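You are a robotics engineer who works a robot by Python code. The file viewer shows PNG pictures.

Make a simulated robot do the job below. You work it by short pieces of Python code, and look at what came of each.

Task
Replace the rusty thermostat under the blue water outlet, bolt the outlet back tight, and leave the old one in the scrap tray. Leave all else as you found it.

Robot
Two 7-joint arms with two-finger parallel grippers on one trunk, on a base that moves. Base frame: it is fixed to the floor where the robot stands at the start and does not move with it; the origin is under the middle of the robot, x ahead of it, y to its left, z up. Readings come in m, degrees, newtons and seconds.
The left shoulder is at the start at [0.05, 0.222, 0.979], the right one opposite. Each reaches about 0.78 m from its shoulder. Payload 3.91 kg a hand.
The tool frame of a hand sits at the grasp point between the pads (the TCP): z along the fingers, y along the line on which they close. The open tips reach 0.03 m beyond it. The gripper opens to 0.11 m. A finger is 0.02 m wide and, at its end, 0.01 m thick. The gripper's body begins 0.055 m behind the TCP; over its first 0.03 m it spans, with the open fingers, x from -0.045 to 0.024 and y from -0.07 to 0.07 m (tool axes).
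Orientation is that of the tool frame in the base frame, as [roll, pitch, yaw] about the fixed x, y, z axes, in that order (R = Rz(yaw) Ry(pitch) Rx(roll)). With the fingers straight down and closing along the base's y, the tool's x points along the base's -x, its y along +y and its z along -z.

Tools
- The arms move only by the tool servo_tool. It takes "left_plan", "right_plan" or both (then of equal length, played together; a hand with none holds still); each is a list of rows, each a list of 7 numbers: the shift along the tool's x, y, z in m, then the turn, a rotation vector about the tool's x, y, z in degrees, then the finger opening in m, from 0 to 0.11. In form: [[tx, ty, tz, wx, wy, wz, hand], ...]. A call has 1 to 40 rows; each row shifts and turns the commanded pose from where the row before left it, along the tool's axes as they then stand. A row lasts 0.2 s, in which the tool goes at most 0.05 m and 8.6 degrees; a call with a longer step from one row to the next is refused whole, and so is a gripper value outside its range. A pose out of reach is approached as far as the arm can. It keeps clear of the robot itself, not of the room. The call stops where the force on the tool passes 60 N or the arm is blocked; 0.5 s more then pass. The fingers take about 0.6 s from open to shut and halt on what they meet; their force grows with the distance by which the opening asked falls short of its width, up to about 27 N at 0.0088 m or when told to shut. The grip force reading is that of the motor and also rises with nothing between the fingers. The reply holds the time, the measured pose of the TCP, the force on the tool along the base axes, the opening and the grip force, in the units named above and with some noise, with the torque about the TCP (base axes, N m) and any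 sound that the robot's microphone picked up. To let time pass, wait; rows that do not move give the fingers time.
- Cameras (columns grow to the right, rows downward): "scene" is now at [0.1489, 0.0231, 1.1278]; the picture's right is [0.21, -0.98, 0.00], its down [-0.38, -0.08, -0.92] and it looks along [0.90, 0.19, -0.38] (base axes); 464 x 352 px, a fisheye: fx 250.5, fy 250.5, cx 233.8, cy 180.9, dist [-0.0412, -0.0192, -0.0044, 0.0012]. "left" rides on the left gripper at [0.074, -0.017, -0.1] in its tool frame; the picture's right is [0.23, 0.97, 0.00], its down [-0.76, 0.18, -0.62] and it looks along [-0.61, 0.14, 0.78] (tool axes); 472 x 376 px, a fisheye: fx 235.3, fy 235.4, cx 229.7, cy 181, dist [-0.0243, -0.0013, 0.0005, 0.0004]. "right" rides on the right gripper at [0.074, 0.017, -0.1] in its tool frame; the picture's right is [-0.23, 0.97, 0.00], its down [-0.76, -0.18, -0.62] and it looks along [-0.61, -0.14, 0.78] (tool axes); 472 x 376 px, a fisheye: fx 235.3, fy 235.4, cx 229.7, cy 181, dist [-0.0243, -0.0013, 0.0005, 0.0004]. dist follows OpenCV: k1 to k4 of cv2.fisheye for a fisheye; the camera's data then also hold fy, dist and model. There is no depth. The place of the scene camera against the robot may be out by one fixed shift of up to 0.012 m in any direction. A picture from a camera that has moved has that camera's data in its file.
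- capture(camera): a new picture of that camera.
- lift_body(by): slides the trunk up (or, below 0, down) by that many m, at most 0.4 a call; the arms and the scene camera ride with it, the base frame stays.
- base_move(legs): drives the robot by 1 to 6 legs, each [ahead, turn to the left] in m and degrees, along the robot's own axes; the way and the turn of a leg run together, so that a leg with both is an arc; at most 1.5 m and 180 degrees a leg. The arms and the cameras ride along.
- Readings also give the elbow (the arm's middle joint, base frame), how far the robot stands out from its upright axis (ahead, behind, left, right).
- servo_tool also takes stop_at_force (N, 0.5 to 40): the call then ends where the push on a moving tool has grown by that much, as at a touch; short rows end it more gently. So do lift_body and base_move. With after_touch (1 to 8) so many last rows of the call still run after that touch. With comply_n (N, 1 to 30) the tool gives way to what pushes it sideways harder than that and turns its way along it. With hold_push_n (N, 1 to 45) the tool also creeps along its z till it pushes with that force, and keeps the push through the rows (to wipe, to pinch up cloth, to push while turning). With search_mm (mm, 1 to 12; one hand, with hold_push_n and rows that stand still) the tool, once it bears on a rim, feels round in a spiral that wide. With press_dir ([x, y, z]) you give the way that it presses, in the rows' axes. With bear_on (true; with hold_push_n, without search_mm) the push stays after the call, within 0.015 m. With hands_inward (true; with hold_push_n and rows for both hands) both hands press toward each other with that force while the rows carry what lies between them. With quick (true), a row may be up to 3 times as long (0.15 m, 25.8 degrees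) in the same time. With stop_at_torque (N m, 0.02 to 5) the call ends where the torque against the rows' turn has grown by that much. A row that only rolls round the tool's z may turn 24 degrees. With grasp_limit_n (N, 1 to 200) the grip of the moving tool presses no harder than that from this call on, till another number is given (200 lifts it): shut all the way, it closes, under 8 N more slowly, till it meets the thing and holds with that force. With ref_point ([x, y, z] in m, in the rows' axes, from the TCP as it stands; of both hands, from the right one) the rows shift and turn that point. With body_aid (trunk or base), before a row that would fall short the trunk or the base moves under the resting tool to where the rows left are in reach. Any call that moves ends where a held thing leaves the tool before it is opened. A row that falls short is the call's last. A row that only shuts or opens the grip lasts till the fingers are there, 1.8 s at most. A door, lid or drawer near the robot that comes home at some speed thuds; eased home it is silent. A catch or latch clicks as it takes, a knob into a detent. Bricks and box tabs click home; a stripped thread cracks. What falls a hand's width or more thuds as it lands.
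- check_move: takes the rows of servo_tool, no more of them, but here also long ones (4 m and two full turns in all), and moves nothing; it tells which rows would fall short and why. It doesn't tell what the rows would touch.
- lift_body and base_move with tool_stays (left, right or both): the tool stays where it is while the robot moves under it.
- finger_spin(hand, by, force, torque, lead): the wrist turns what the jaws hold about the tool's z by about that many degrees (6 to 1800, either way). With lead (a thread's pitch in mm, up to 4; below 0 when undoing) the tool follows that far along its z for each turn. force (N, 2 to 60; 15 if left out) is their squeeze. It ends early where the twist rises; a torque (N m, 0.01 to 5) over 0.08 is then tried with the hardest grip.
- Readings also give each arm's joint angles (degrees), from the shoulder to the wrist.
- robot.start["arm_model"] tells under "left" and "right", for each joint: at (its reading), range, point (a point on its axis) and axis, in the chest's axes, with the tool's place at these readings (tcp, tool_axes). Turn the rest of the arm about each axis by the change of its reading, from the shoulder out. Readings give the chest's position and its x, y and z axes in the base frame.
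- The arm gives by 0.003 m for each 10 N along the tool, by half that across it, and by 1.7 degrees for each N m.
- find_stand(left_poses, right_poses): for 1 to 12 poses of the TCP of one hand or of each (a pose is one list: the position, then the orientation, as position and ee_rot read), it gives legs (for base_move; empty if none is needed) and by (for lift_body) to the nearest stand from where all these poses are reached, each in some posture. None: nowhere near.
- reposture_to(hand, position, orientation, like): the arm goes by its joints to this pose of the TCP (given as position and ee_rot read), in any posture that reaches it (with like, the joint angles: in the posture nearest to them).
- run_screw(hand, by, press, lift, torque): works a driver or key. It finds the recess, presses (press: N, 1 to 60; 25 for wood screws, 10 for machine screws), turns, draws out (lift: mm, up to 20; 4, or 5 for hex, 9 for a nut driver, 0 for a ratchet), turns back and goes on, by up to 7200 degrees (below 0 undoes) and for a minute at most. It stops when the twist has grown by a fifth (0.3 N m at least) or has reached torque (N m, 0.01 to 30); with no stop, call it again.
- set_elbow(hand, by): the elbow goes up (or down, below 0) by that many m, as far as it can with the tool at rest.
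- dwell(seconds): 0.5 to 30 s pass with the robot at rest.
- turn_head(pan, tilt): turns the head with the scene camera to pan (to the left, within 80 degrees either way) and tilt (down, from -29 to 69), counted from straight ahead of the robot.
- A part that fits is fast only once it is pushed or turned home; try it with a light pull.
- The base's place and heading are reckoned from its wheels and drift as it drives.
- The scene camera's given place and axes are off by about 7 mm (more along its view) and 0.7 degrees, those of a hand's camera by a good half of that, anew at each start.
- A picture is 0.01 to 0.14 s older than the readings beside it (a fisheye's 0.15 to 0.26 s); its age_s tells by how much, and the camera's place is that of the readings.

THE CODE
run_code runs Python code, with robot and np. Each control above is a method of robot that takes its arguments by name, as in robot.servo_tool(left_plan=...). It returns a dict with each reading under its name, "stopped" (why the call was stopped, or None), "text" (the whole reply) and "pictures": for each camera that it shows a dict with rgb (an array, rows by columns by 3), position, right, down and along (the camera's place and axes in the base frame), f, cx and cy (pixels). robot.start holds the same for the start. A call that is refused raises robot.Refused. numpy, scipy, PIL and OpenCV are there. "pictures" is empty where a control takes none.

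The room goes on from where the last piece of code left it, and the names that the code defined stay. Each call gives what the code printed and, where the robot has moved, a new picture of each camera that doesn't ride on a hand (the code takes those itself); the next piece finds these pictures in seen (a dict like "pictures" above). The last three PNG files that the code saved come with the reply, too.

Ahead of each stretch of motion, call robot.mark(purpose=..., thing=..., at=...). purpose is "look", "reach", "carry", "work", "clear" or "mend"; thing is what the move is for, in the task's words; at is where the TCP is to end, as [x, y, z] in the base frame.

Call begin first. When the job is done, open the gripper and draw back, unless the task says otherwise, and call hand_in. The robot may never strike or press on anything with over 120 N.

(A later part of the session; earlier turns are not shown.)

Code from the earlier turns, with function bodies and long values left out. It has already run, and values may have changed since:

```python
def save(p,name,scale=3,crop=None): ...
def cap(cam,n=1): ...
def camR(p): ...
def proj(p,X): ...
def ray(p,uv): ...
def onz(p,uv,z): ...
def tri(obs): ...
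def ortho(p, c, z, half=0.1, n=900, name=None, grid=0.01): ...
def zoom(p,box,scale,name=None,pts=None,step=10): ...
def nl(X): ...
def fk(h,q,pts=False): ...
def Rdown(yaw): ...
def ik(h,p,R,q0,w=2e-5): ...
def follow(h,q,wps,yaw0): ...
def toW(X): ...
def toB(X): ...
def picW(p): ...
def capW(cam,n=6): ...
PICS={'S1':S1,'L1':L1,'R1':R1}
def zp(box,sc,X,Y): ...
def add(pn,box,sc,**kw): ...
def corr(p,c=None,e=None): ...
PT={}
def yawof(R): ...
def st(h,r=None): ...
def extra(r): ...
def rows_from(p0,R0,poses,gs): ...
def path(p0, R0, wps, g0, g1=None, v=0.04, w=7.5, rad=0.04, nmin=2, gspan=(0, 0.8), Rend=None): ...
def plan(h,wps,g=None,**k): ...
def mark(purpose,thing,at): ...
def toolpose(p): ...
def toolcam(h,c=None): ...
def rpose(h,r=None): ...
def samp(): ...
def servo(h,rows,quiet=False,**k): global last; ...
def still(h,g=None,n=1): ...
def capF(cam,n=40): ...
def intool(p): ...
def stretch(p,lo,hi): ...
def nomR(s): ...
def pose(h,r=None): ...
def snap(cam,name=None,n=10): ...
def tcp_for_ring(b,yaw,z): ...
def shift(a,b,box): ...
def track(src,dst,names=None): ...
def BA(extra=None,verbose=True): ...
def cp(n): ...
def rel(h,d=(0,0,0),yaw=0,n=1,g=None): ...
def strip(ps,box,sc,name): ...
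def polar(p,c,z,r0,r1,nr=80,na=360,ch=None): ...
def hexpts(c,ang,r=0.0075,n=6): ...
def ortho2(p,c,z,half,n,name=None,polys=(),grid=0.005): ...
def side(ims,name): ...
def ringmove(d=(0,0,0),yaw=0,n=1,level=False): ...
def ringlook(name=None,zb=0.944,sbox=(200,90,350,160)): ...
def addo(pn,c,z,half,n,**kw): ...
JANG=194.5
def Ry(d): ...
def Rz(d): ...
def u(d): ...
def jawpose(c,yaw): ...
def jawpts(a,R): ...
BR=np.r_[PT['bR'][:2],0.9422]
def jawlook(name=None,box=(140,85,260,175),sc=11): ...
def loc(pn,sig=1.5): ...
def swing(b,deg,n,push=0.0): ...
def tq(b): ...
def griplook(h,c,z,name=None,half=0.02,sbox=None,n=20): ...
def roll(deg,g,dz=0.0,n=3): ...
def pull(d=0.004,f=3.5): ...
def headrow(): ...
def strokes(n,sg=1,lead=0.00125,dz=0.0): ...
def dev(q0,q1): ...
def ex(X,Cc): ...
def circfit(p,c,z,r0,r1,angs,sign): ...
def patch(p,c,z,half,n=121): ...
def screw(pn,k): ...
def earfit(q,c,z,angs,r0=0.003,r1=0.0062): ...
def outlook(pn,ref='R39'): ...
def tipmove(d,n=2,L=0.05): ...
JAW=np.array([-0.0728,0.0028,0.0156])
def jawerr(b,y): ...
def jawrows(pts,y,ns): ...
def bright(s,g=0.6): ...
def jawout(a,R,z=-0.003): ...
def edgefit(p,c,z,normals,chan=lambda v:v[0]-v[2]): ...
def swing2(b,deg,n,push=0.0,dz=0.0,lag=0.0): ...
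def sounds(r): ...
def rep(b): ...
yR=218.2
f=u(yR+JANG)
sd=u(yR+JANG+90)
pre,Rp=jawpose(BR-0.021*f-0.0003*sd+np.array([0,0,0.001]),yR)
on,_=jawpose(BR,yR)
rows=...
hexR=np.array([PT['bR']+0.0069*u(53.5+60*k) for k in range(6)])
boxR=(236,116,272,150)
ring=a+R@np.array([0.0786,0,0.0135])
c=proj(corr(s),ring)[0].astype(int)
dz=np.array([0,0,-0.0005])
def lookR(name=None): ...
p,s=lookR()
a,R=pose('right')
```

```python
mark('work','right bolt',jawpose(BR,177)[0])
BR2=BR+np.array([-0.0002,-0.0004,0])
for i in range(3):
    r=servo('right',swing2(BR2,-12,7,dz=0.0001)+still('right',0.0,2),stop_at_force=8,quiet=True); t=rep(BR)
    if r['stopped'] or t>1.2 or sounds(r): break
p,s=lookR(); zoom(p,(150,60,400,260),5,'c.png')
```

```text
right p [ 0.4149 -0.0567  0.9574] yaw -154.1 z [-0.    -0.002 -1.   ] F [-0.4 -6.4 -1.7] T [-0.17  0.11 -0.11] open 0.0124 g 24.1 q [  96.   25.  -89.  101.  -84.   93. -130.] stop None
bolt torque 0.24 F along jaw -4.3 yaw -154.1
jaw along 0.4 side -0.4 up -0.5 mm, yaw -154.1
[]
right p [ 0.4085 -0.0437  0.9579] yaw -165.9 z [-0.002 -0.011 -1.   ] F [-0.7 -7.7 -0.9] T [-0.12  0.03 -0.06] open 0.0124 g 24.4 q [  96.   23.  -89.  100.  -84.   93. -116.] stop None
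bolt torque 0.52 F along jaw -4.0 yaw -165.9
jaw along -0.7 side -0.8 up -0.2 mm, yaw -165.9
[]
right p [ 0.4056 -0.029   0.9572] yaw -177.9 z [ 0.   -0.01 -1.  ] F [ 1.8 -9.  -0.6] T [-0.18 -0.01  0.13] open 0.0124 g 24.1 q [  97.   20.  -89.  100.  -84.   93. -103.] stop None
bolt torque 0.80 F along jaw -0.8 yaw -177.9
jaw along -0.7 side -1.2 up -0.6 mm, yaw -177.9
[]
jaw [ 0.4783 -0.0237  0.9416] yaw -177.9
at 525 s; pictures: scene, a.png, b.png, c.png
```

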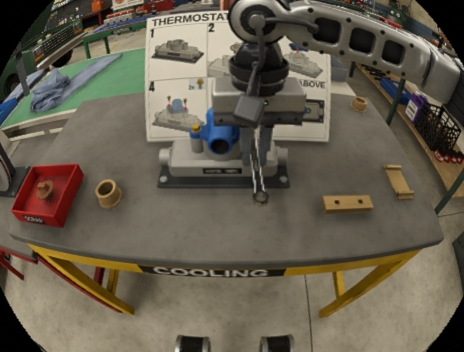

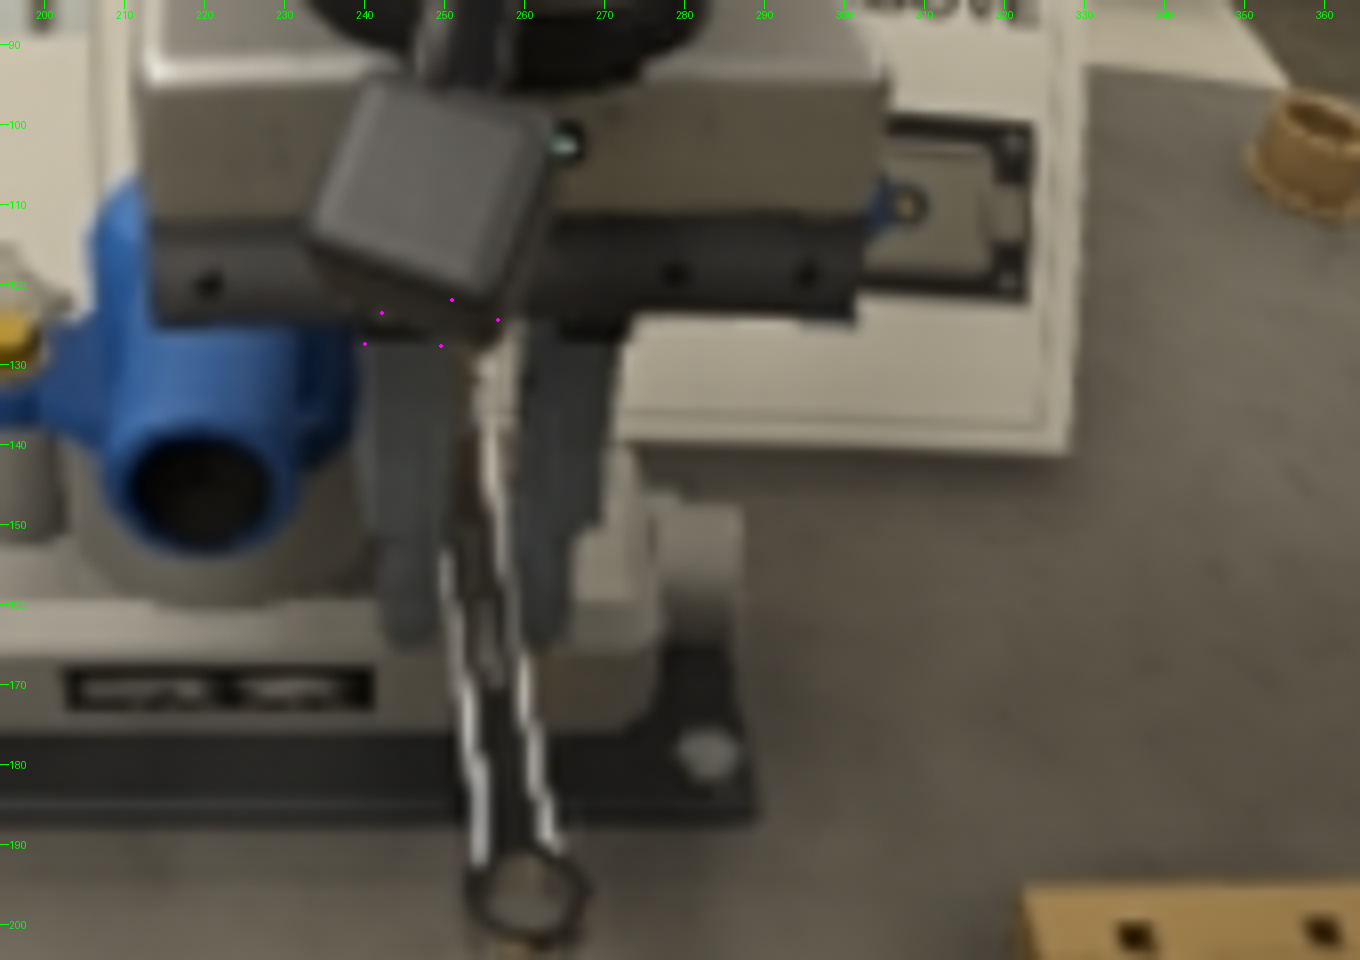

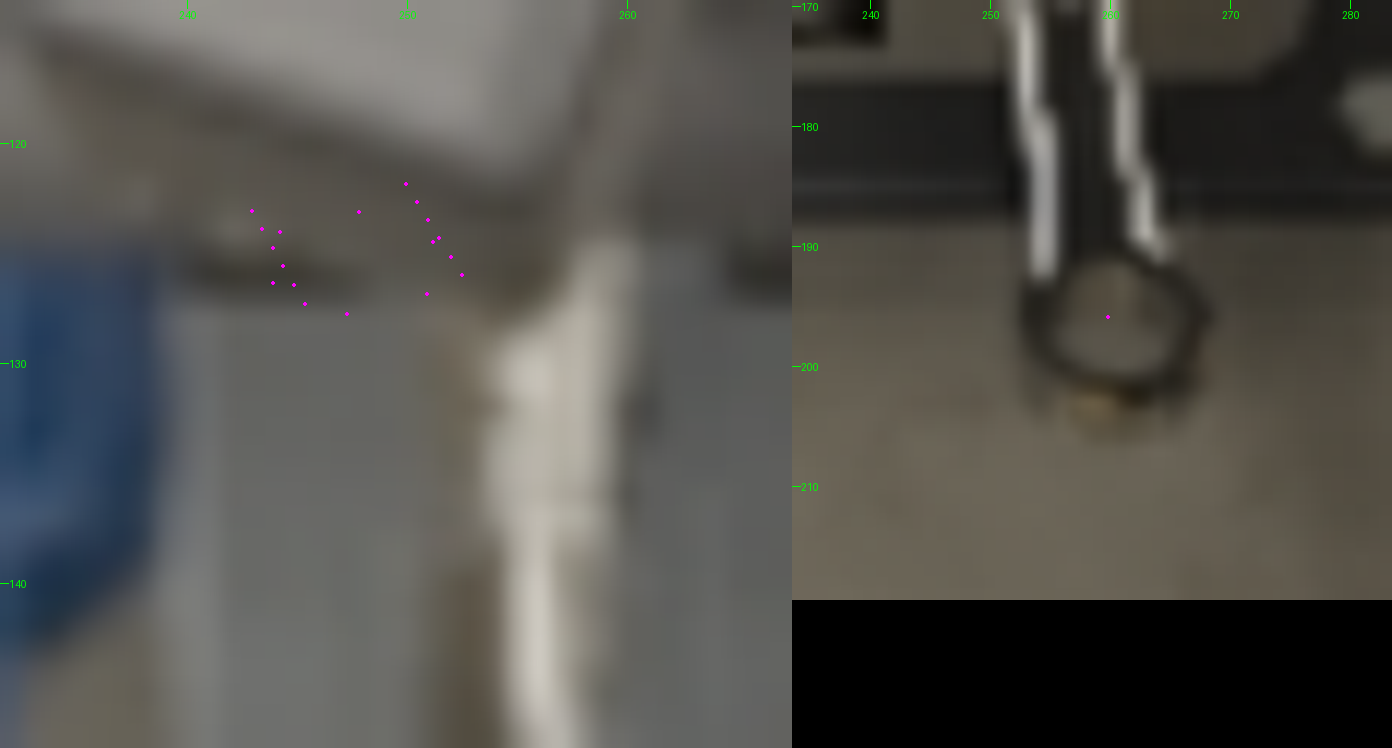

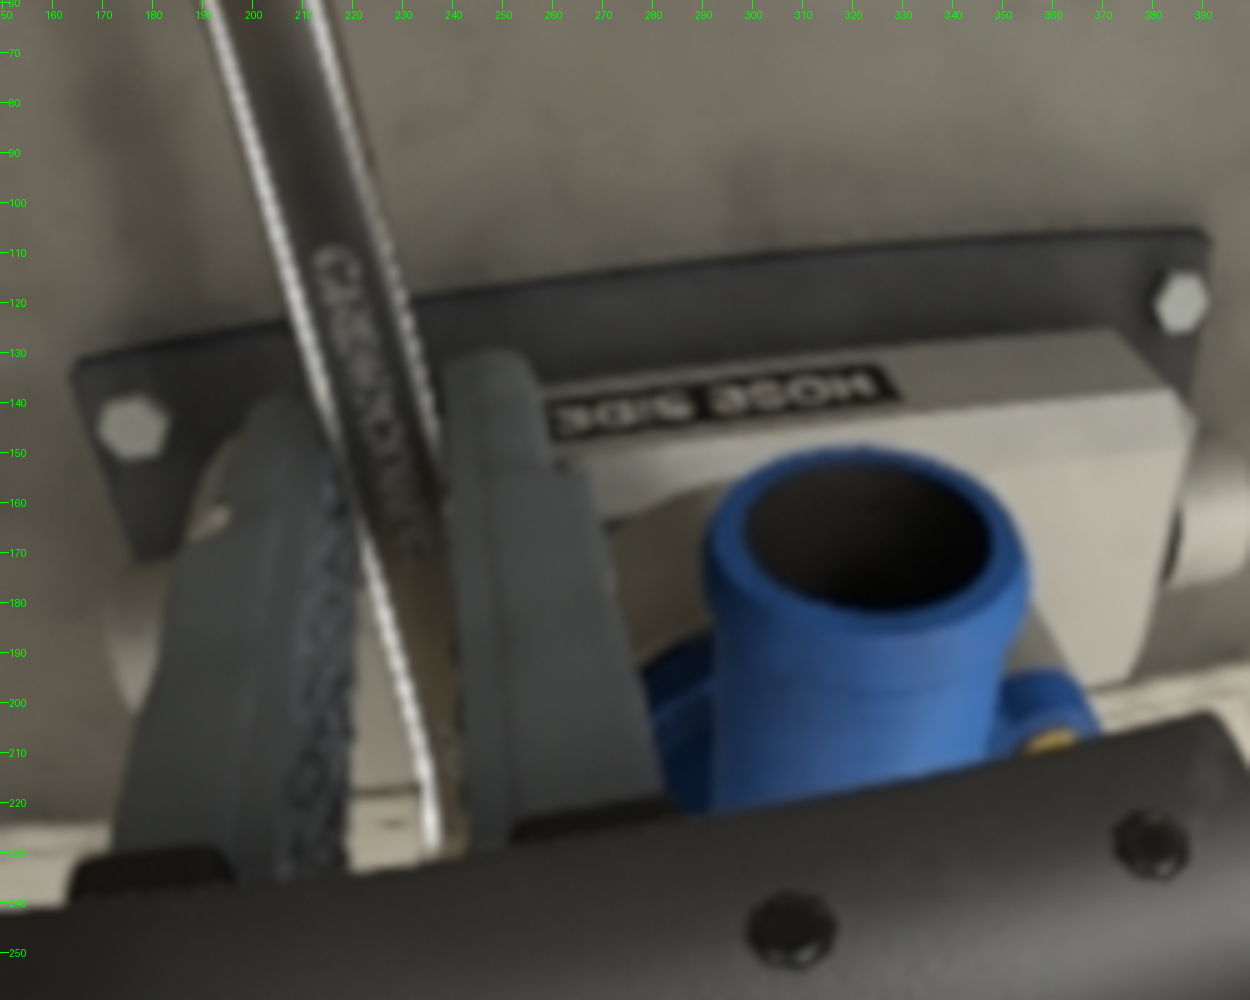

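```python
r=servo('right',swing2(BR2,-6.3,6,push=0.0003)+still('right',0.0,2),stop_at_force=6,quiet=True); t=rep(BR)
p=snap('right',None,8); zoom(p,(150,60,400,260),4,'c.png'); y1=yawof(pose('right')[1])%360; print(y1)
```

```text
right p [ 0.4057 -0.0219  0.9571] yaw 176.3 z [-0.004 -0.011 -1.   ] F [ 1.3 -8.8 -0.2] T [-0.15  0.    0.18] open 0.0124 g 24.3 q [ 97.  19. -89.  98. -83.  93. -96.] stop None
bolt torque 0.85 F along jaw -1.0 yaw 176.3
jaw along -0.5 side -1.6 up -1.0 mm, yaw 176.3
[]
176.29455067953606
at 527 s; pictures: scene, c.png
```

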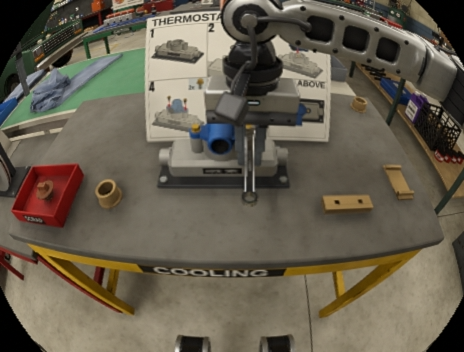

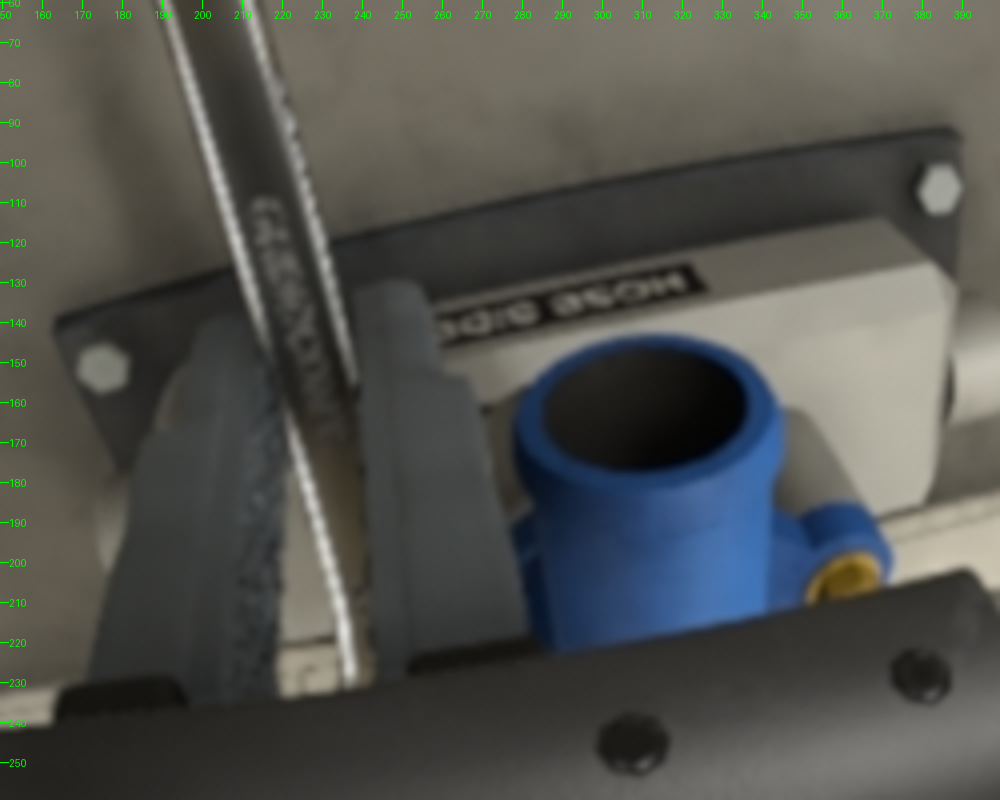

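```python
r=servo('right',swing2(BR2,-1.6,2)+still('right',0.0,2),stop_at_force=6,quiet=True); t=rep(BR)
y1=yawof(pose('right')[1])%360
def offrows(b,y,side_,back=0.024):
    f=u(y+JANG); sd=u(y+JANG+90); c=b+side_*sd+np.array([0,0,-0.0005])
    a,R=pose('right'); j=a+R@JAW; out=[]
    for t in (1/3,2/3,1.0):
        Q=Rz((y-yawof(R)%360)*t)@R; out.append((j+(c-j)*t-Q@JAW,Q))
    for t in np.arange(1,8)/7: out.append((c-back*t*f-Q@JAW,Q))
    return rows_from(a,R,out,[0.0]*len(out))
r=servo('right',offrows(BR,y1+5.5,-0.0014),stop_at_force=9); jawerr(BR,y1+5.5)
if r['stopped'] is None:
    yR=239.3; f=u(yR+JANG); sd=u(yR+JANG+90)
    a,R=pose('right'); ya=yawof(R)%360; j0=a+R@JAW; e0=j0-(BR-0.024*u(ya+JANG)); out=[]
    for t in np.arange(1,14)/13:
        w=t*t*(3-2*t)*0.5+t*0.5; y=ya+(yR-ya)*w
        out.append(jawpose(BR-(0.024-0.003*w)*u(y+JANG)+e0*(1-w),y))
    mark('work','right bolt',jawpose(BR,yR)[0])
    r=servo('right',rows_from(a,R,out,[0.0]*len(out))+still('right',0.0,2)); jawerr(BR,yR)
p,s=lookR()
```

```text
right p [ 0.4059 -0.0199  0.9583] yaw 174.8 z [-0.005 -0.012 -1.   ] F [ 0.4 -9.2 -0.4] T [-0.1  -0.05  0.2 ] open 0.0124 g 24.6 q [ 97.  18. -89.  98. -83.  93. -95.] stop None
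bolt torque 0.96 F along jaw -1.5 yaw 174.8
jaw along -0.3 side -1.5 up 0.2 mm, yaw 174.8
[]
right p [ 0.3837 -0.0287  0.9579] yaw 179.7 z [-0.003  0.005 -1.   ] F [-0.   0.8 -0.4] T [ 0.02 -0.02  0.01] open 0.0124 g 24.4 q [ 96.  22. -88. 105. -83.  92. -96.] stop None
   > right joints allow a turn about the tool's z of: [270.0, -70.0]
jaw along -22.4 side 1.9 up -0.1 mm, yaw 179.7
right p [ 0.4382 -0.1055  0.9579] yaw -120.9 z [-0.001 -0.001 -1.   ] F [ 0.4 -0.8 -0.8] T [0.01 0.02 0.02] open 0.0124 g 24.7 q [  95.   32.  -87.  100.  -85.   94. -171.] stop None
   > left_mean force: [0.15, -0.17, 0.01]
   > right_mean force: [0.98, -0.17, -0.62]
   > right joints allow a turn about the tool's z of: [340.0, 0.0]
jaw along -20.0 side -0.1 up 0.0 mm, yaw -120.9
jaw [ 0.4731 -0.0416  0.9422] yaw -120.9
at 533 s; pictures: scene, a.png, b.png
```

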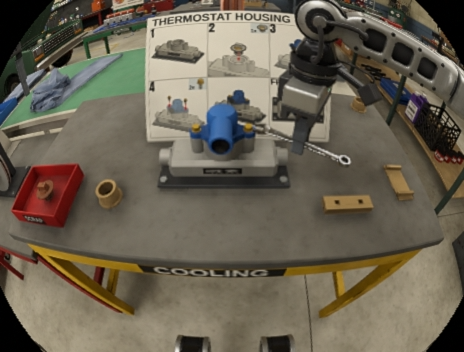

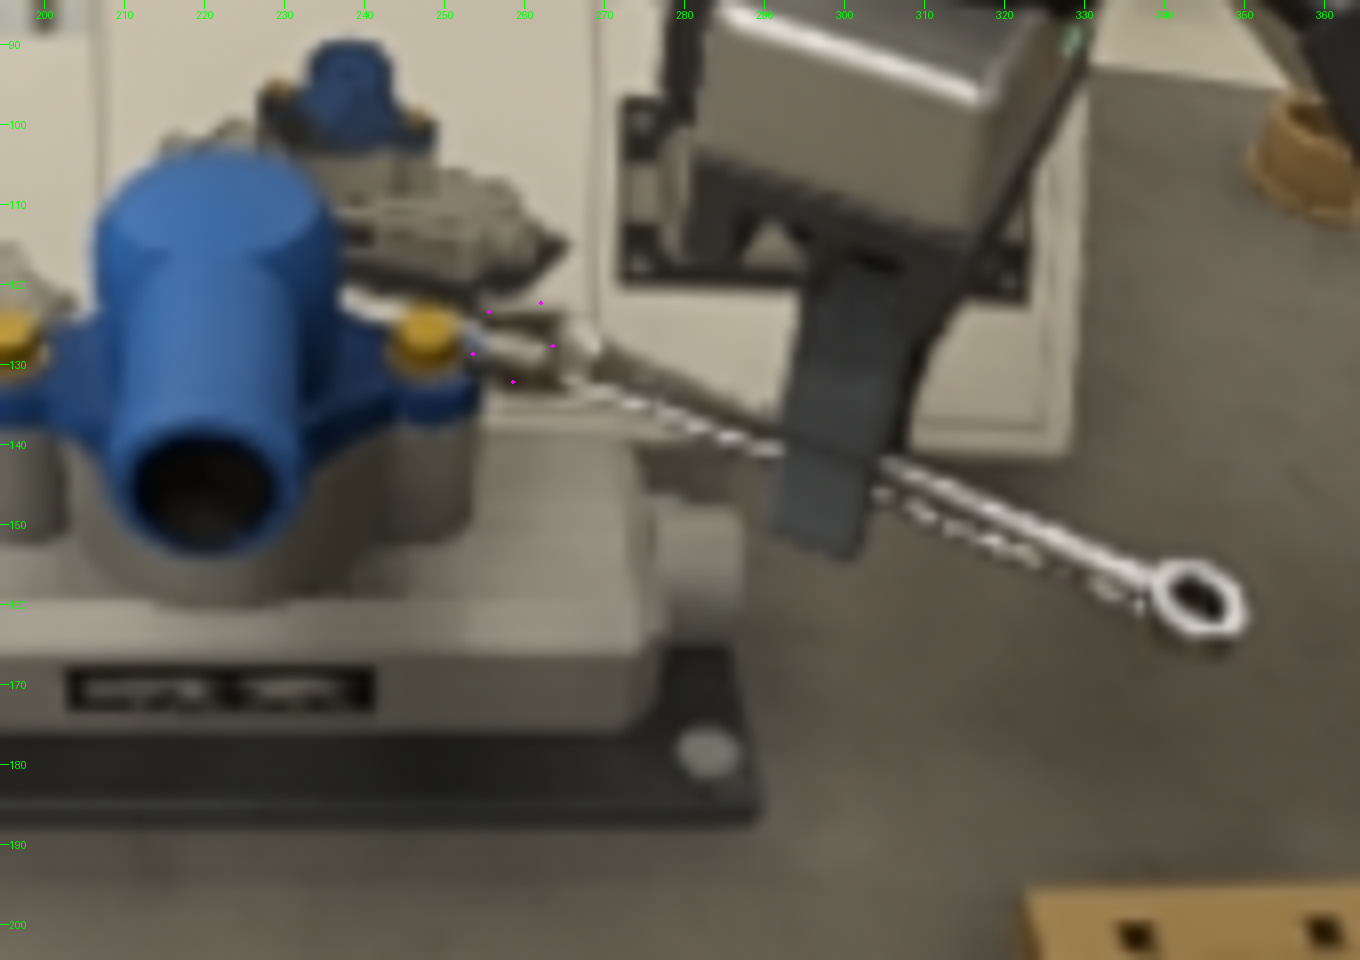

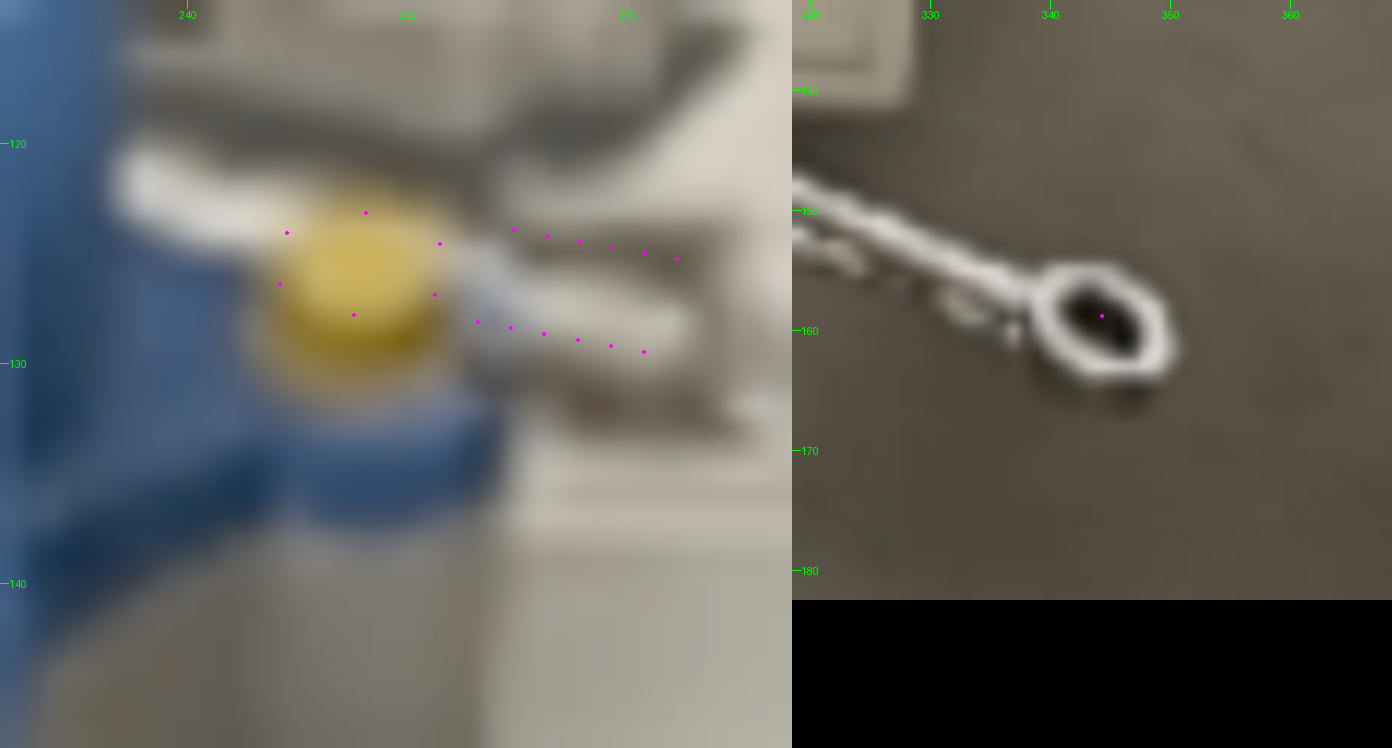

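```python
yR=239.1; f=u(yR+JANG); sd=u(yR+JANG+90); dz=np.array([0,0,-0.0006])
r=servo('right',jawrows([BR-0.016*f-0.0004*sd+dz,BR+0.0015*f-0.0004*sd+dz],yR,[3,12]),stop_at_force=7)
jawerr(BR,yR)
p,s=lookR()
```

```text
right p [ 0.4438 -0.0866  0.9571] yaw -120.8 z [ 0.    -0.004 -1.   ] F [-0.2 -2.4 -0.3] T [-0.1  -0.01 -0.11] open 0.0124 g 24.1 q [  95.   28.  -87.   97.  -86.   94. -170.] stop None
   > right joints allow a turn about the tool's z of: [340.0, 0.0]
jaw along -0.3 side -0.2 up -0.9 mm, yaw -120.8
jaw [ 0.4788 -0.0228  0.9413] yaw -120.8
at 536 s; pictures: scene, a.png, b.png
```

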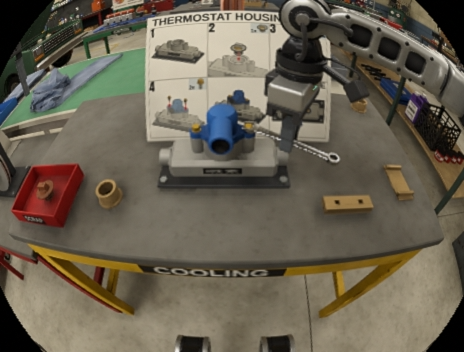

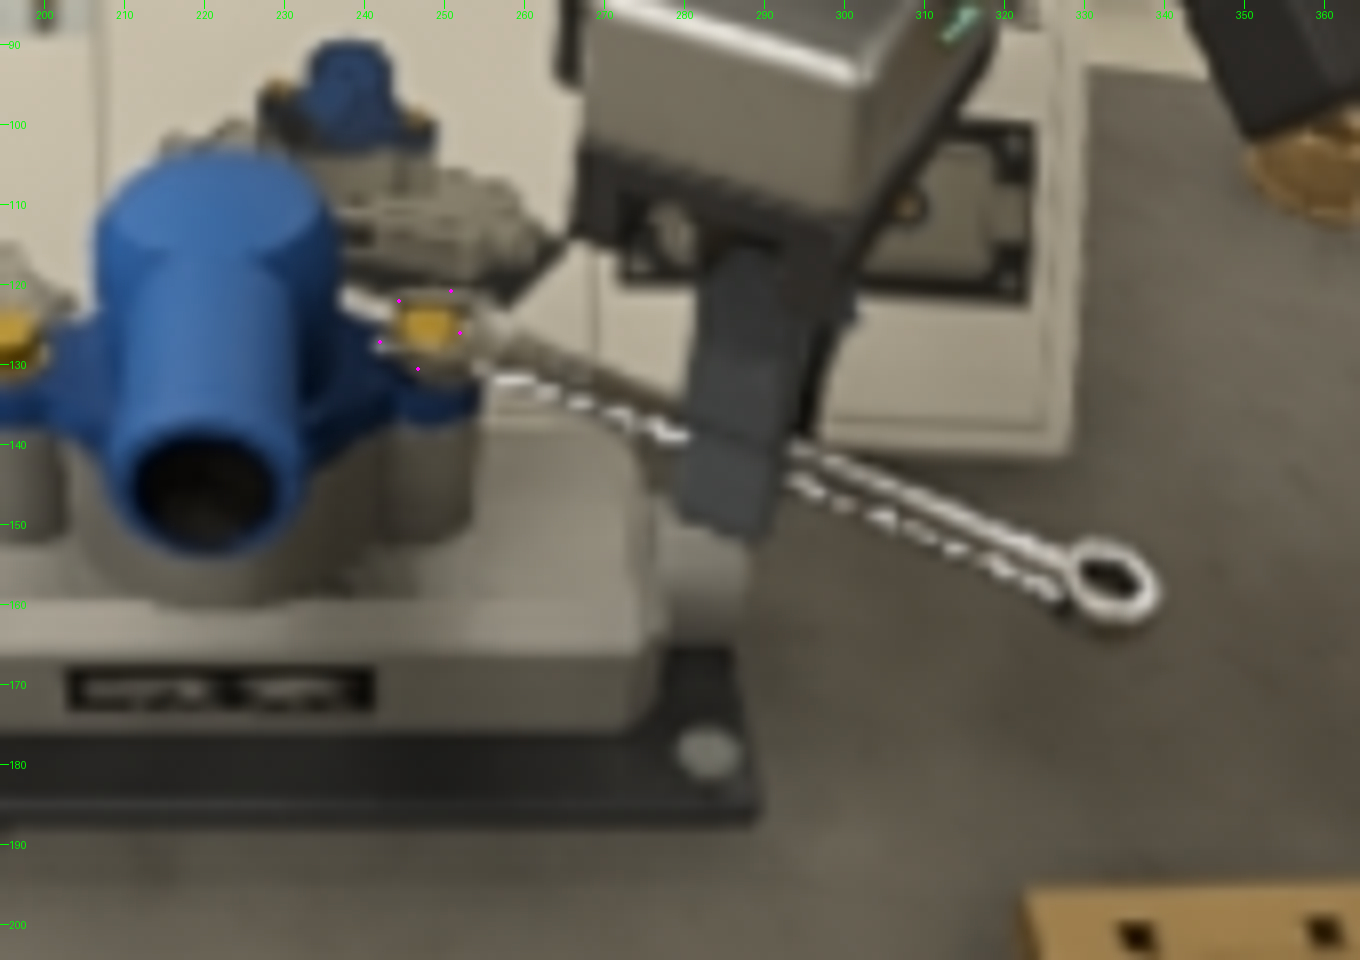

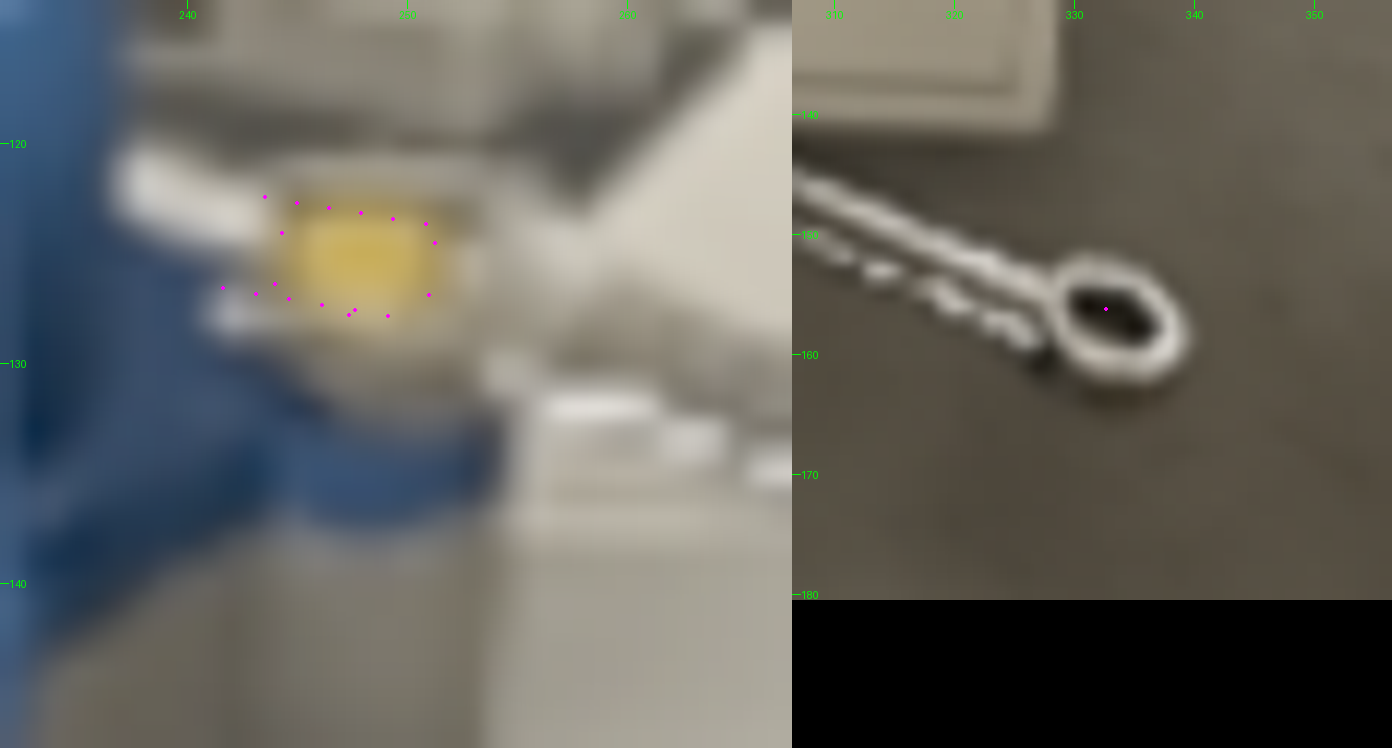

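```python
mark('work','right bolt',jawpose(BR,213)[0])
for i,d in enumerate((-11,-9,-6,-4)):
    r=servo('right',swing2(BR2,d,max(3,int(-d/1.4)),push=0.0006 if i==0 else 0,dz=0.0003 if i==0 else 0,lag=1.0 if i==0 else 0)+still('right',0.0,3),stop_at_force=17 if i==0 else 8,quiet=True); t=rep(BR)
    if r['stopped'] or t>1.26 or sounds(r): break
p,s=lookR()
```

```text
right p [ 0.4353 -0.0799  0.9567] yaw -131.9 z [ 0.004 -0.003 -1.   ] F [ 4.7 -5.7  0.3] T [-0.08 -0.12  0.42] open 0.0133 g 25.8 q [  95.   28.  -88.   99.  -86.   94. -157.] stop None
bolt torque 1.00 F along jaw -3.4 yaw -131.9
jaw along 0.2 side -3.6 up -1.0 mm, yaw -131.9
[]
right p [ 0.426  -0.0724  0.9565] yaw -140.7 z [ 0.006 -0.011 -1.   ] F [ 6.9 -7.3 -1.6] T [-0.22 -0.07  0.53] open 0.0133 g 25.1 q [  95.   27.  -88.  100.  -85.   94. -146.] stop None
bolt torque 1.22 F along jaw -1.2 yaw -140.7
jaw along -0.4 side -2.8 up -1.5 mm, yaw -140.7
[]
right p [ 0.4218 -0.0686  0.9576] yaw -146.7 z [ 0.004 -0.009 -1.   ] F [ 6.  -9.4 -0.8] T [-0.11 -0.16  0.5 ] open 0.0135 g 26.6 q [  95.   26.  -88.  101.  -85.   94. -139.] stop None
bolt torque 1.29 F along jaw -2.1 yaw -146.7
jaw along -1.3 side -4.6 up -0.3 mm, yaw -146.7
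[]
jaw [ 0.4812 -0.0264  0.9419] yaw -146.7
at 542 s; pictures: scene, a.png, b.png
```

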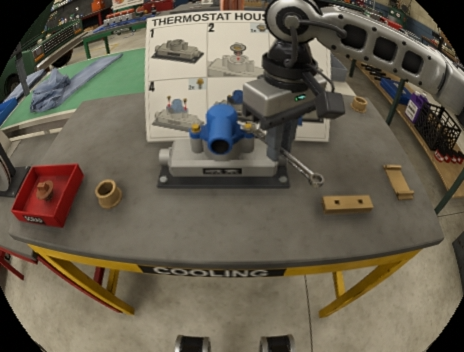

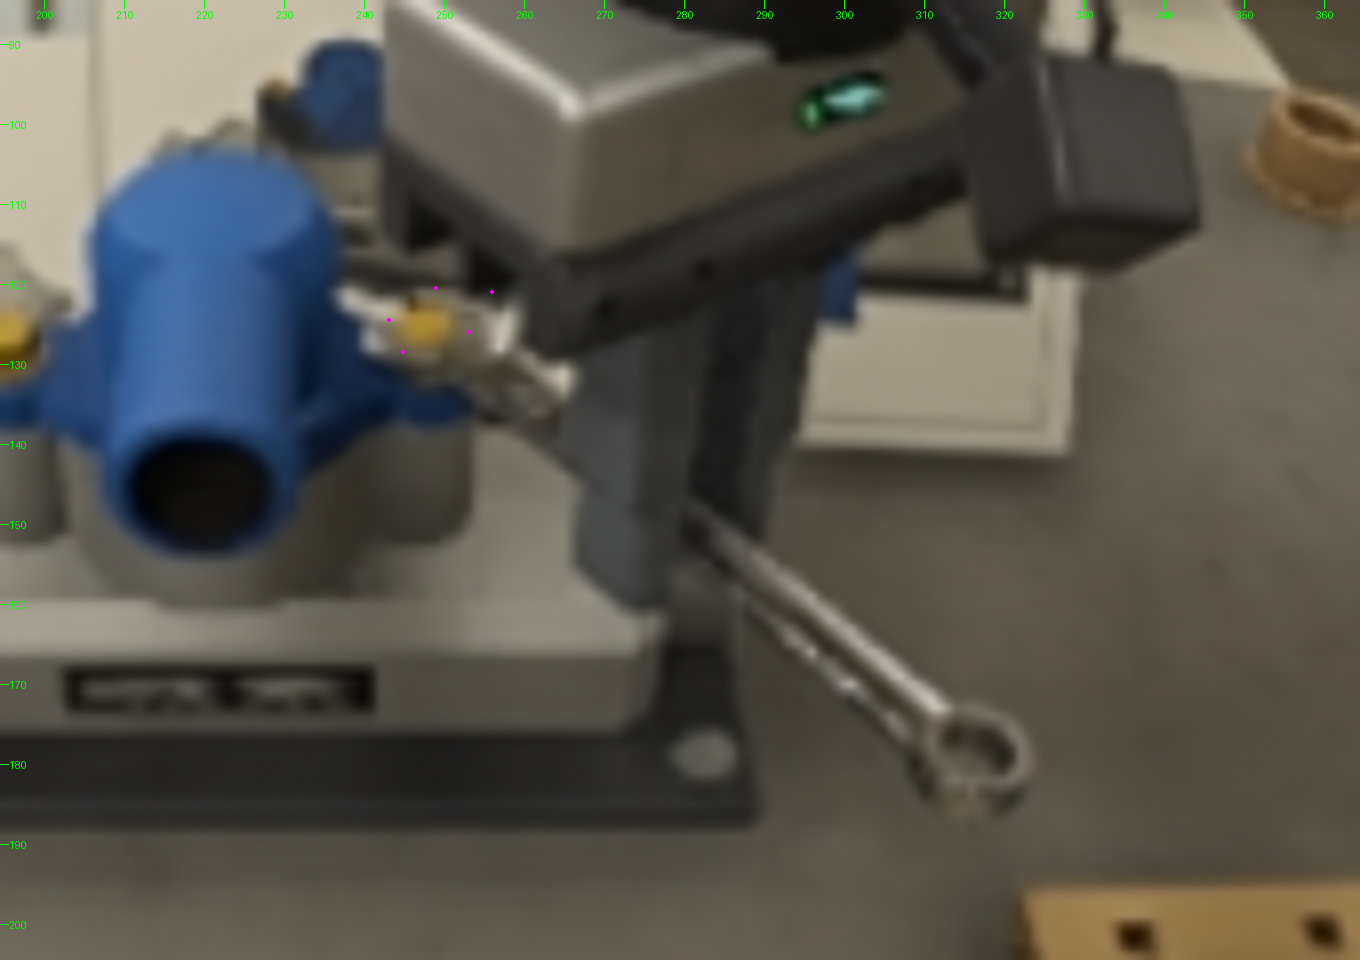

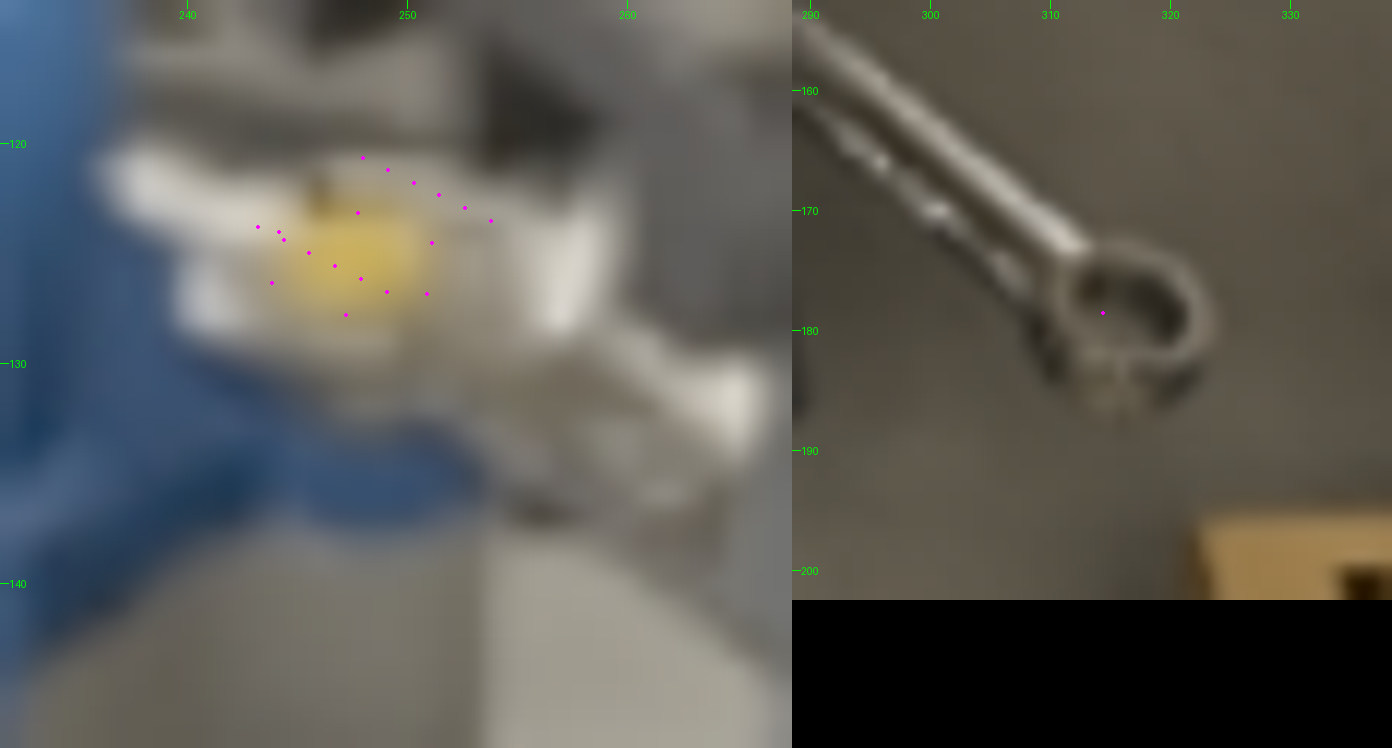

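```python
y=220.3
mark('clear','right bolt',jawpose(BR-0.026*u(y+JANG),y)[0])
rows=offrows(BR-0.0005*u(y+JANG),y,-0.0026,back=0.026)
r=servo('right',rows[:3]+still('right',0.0,1),quiet=True); t=rep(BR)
F=np.linalg.norm(r['right_contact_force'][:2])
if abs(t)<0.35 and F<7:
    r=servo('right',rows[3:],stop_at_force=9); jawerr(BR,y)
p,s=lookR('offR')
side([zoom(PICS['preL'],(150,0,290,200),4),zoom(p,(150,0,290,200),4)],'c.png')
```

```text
right p [ 0.4238 -0.0705  0.9561] yaw -140.9 z [-0.    -0.003 -1.   ] F [-1.4 -4.3  0.3] T [-0.03  0.04 -0.15] open 0.0129 g 24.3 q [  95.   27.  -87.  100.  -85.   94. -146.] stop None
bolt torque 0.02 F along jaw -4.3 yaw -140.9
jaw along -0.1 side -0.0 up -1.9 mm, yaw -140.9
[]
right p [ 0.4088 -0.0891  0.956 ] yaw -140.6 z [ 0.    -0.002 -1.   ] F [ 0.1 -0.3 -1.6] T [-0.01 -0.02  0.04] open 0.0129 g 24.5 q [  94.   32.  -87.  106.  -85.   94. -145.] stop None
   > right joints allow a turn about the tool's z of: [320.0, -20.0]
jaw along -23.8 side 2.0 up -1.9 mm, yaw -140.6
jaw [ 0.4632 -0.0407  0.9403] yaw -140.6
at 545 s; pictures: scene, a.png, b.png, c.png
```

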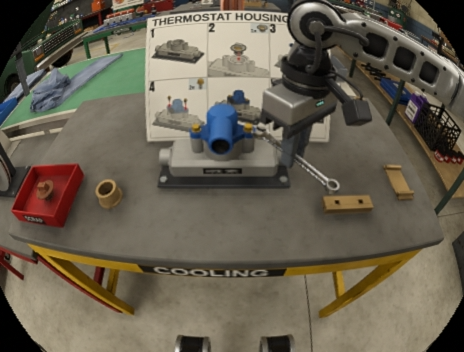

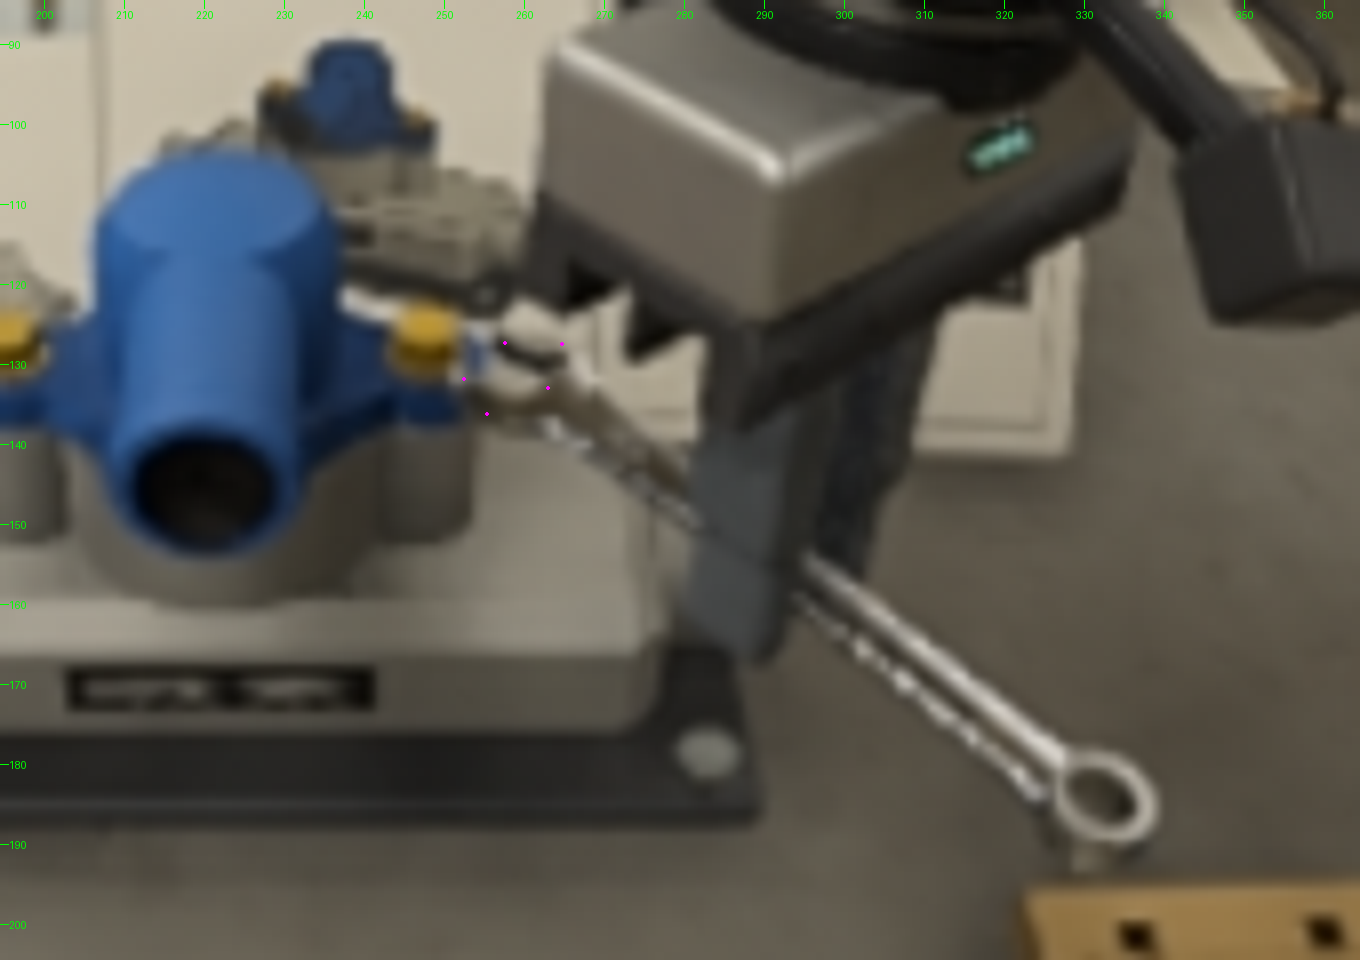

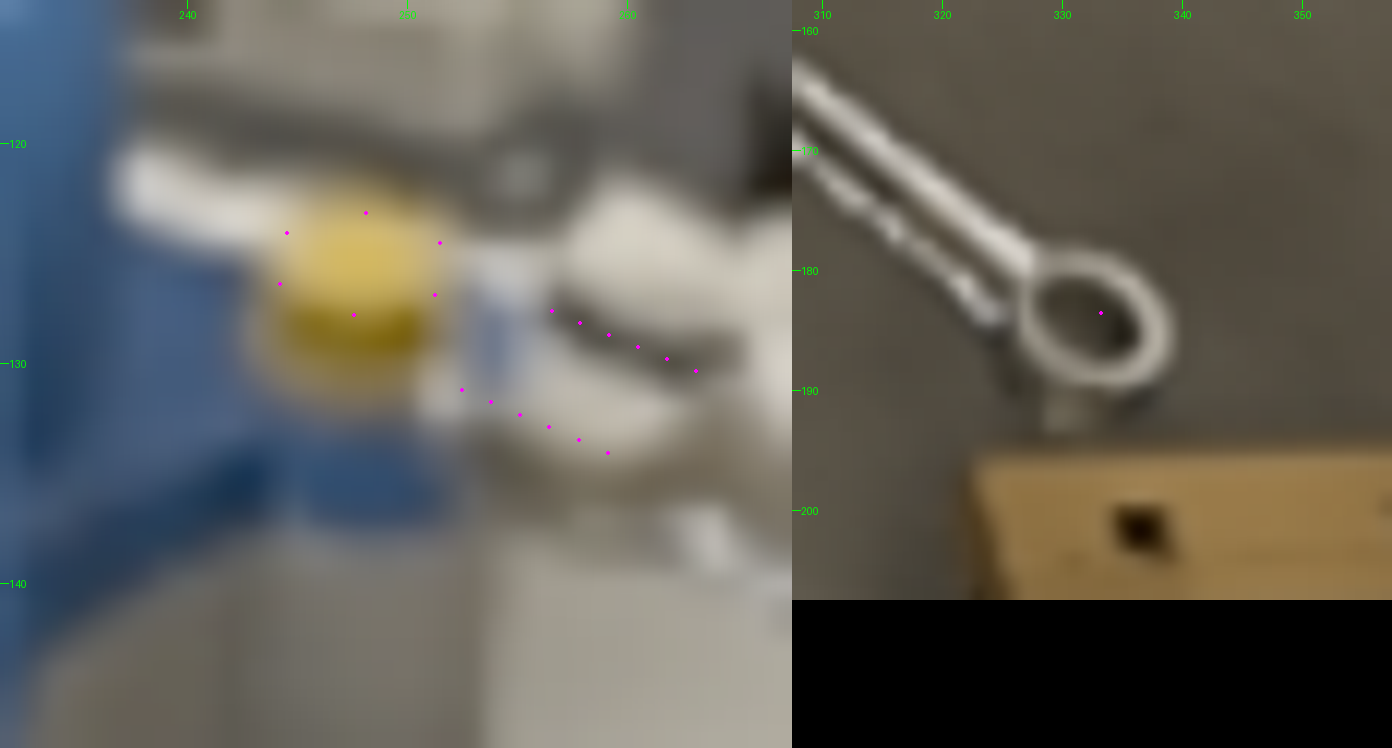

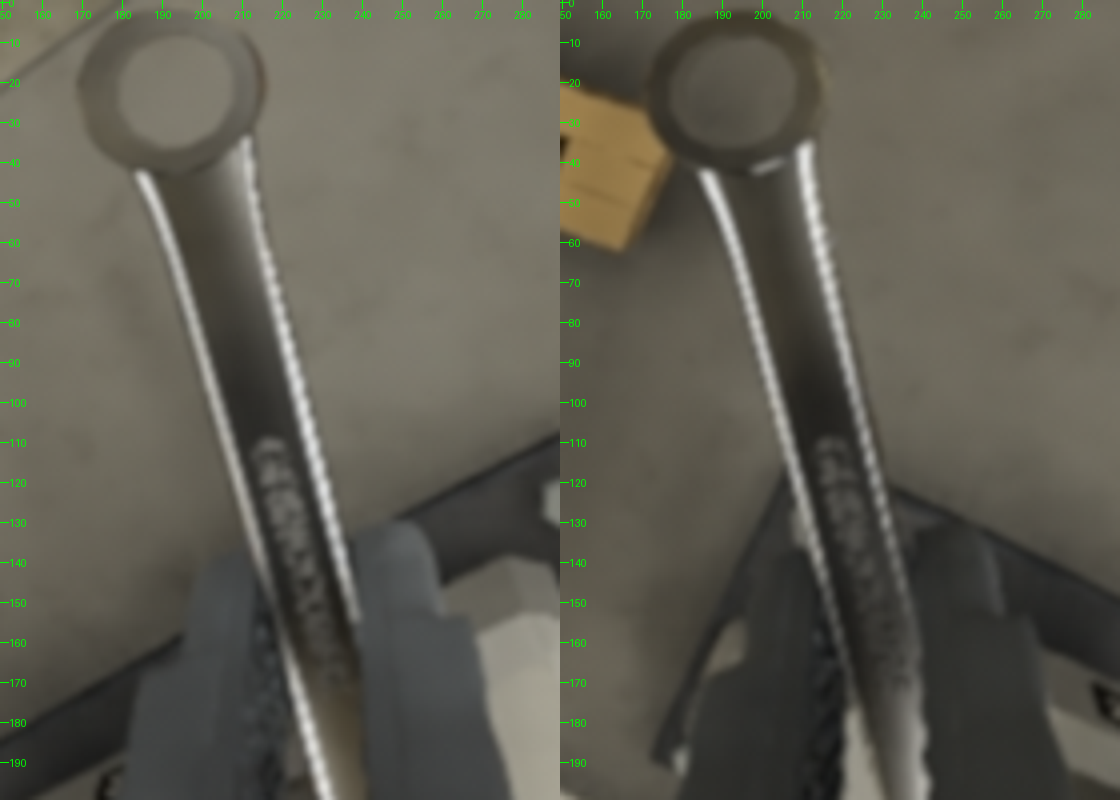

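```python
a,R=pose('right'); home=np.array([0.4397,-0.3672,0.8741])
mark('carry','wrench',home)
rows=plan('right',[((a[0]-0.004,a[1]-0.04,0.968),216),((home[0],home[1],0.955),179.6),(home+np.array([0,0,0.008]),179.6)],v=0.022,w=5,rad=0.03)
print(len(rows), robot.check_move(right_plan=rows)['text'])
r=servo('right',rows+still('right',0.0,1))
p=snap('right',None,10); a,R=p['tool']
ortho2(corr(p),(0.44,-0.367),0.856,0.1,800,'a.png',grid=0.01)
s=snap('scene',None,12); zoom(s,(365,125,445,220),8,'b.png')
```

```text
18 every row is in reach
right p [ 0.4389 -0.3683  0.8838] yaw 179.7 z [-0.001 -0.002 -1.   ] F [ 1.4  0.6 -1.7] T [-0.03  0.    0.  ] open 0.0129 g 24.0 q [  86.   68.  -90.   98.  -92.   86. -150.] stop None
   > right joints allow a turn about the tool's z of: [320.0, -20.0]
at 549 s; pictures: scene, a.png, b.png
```

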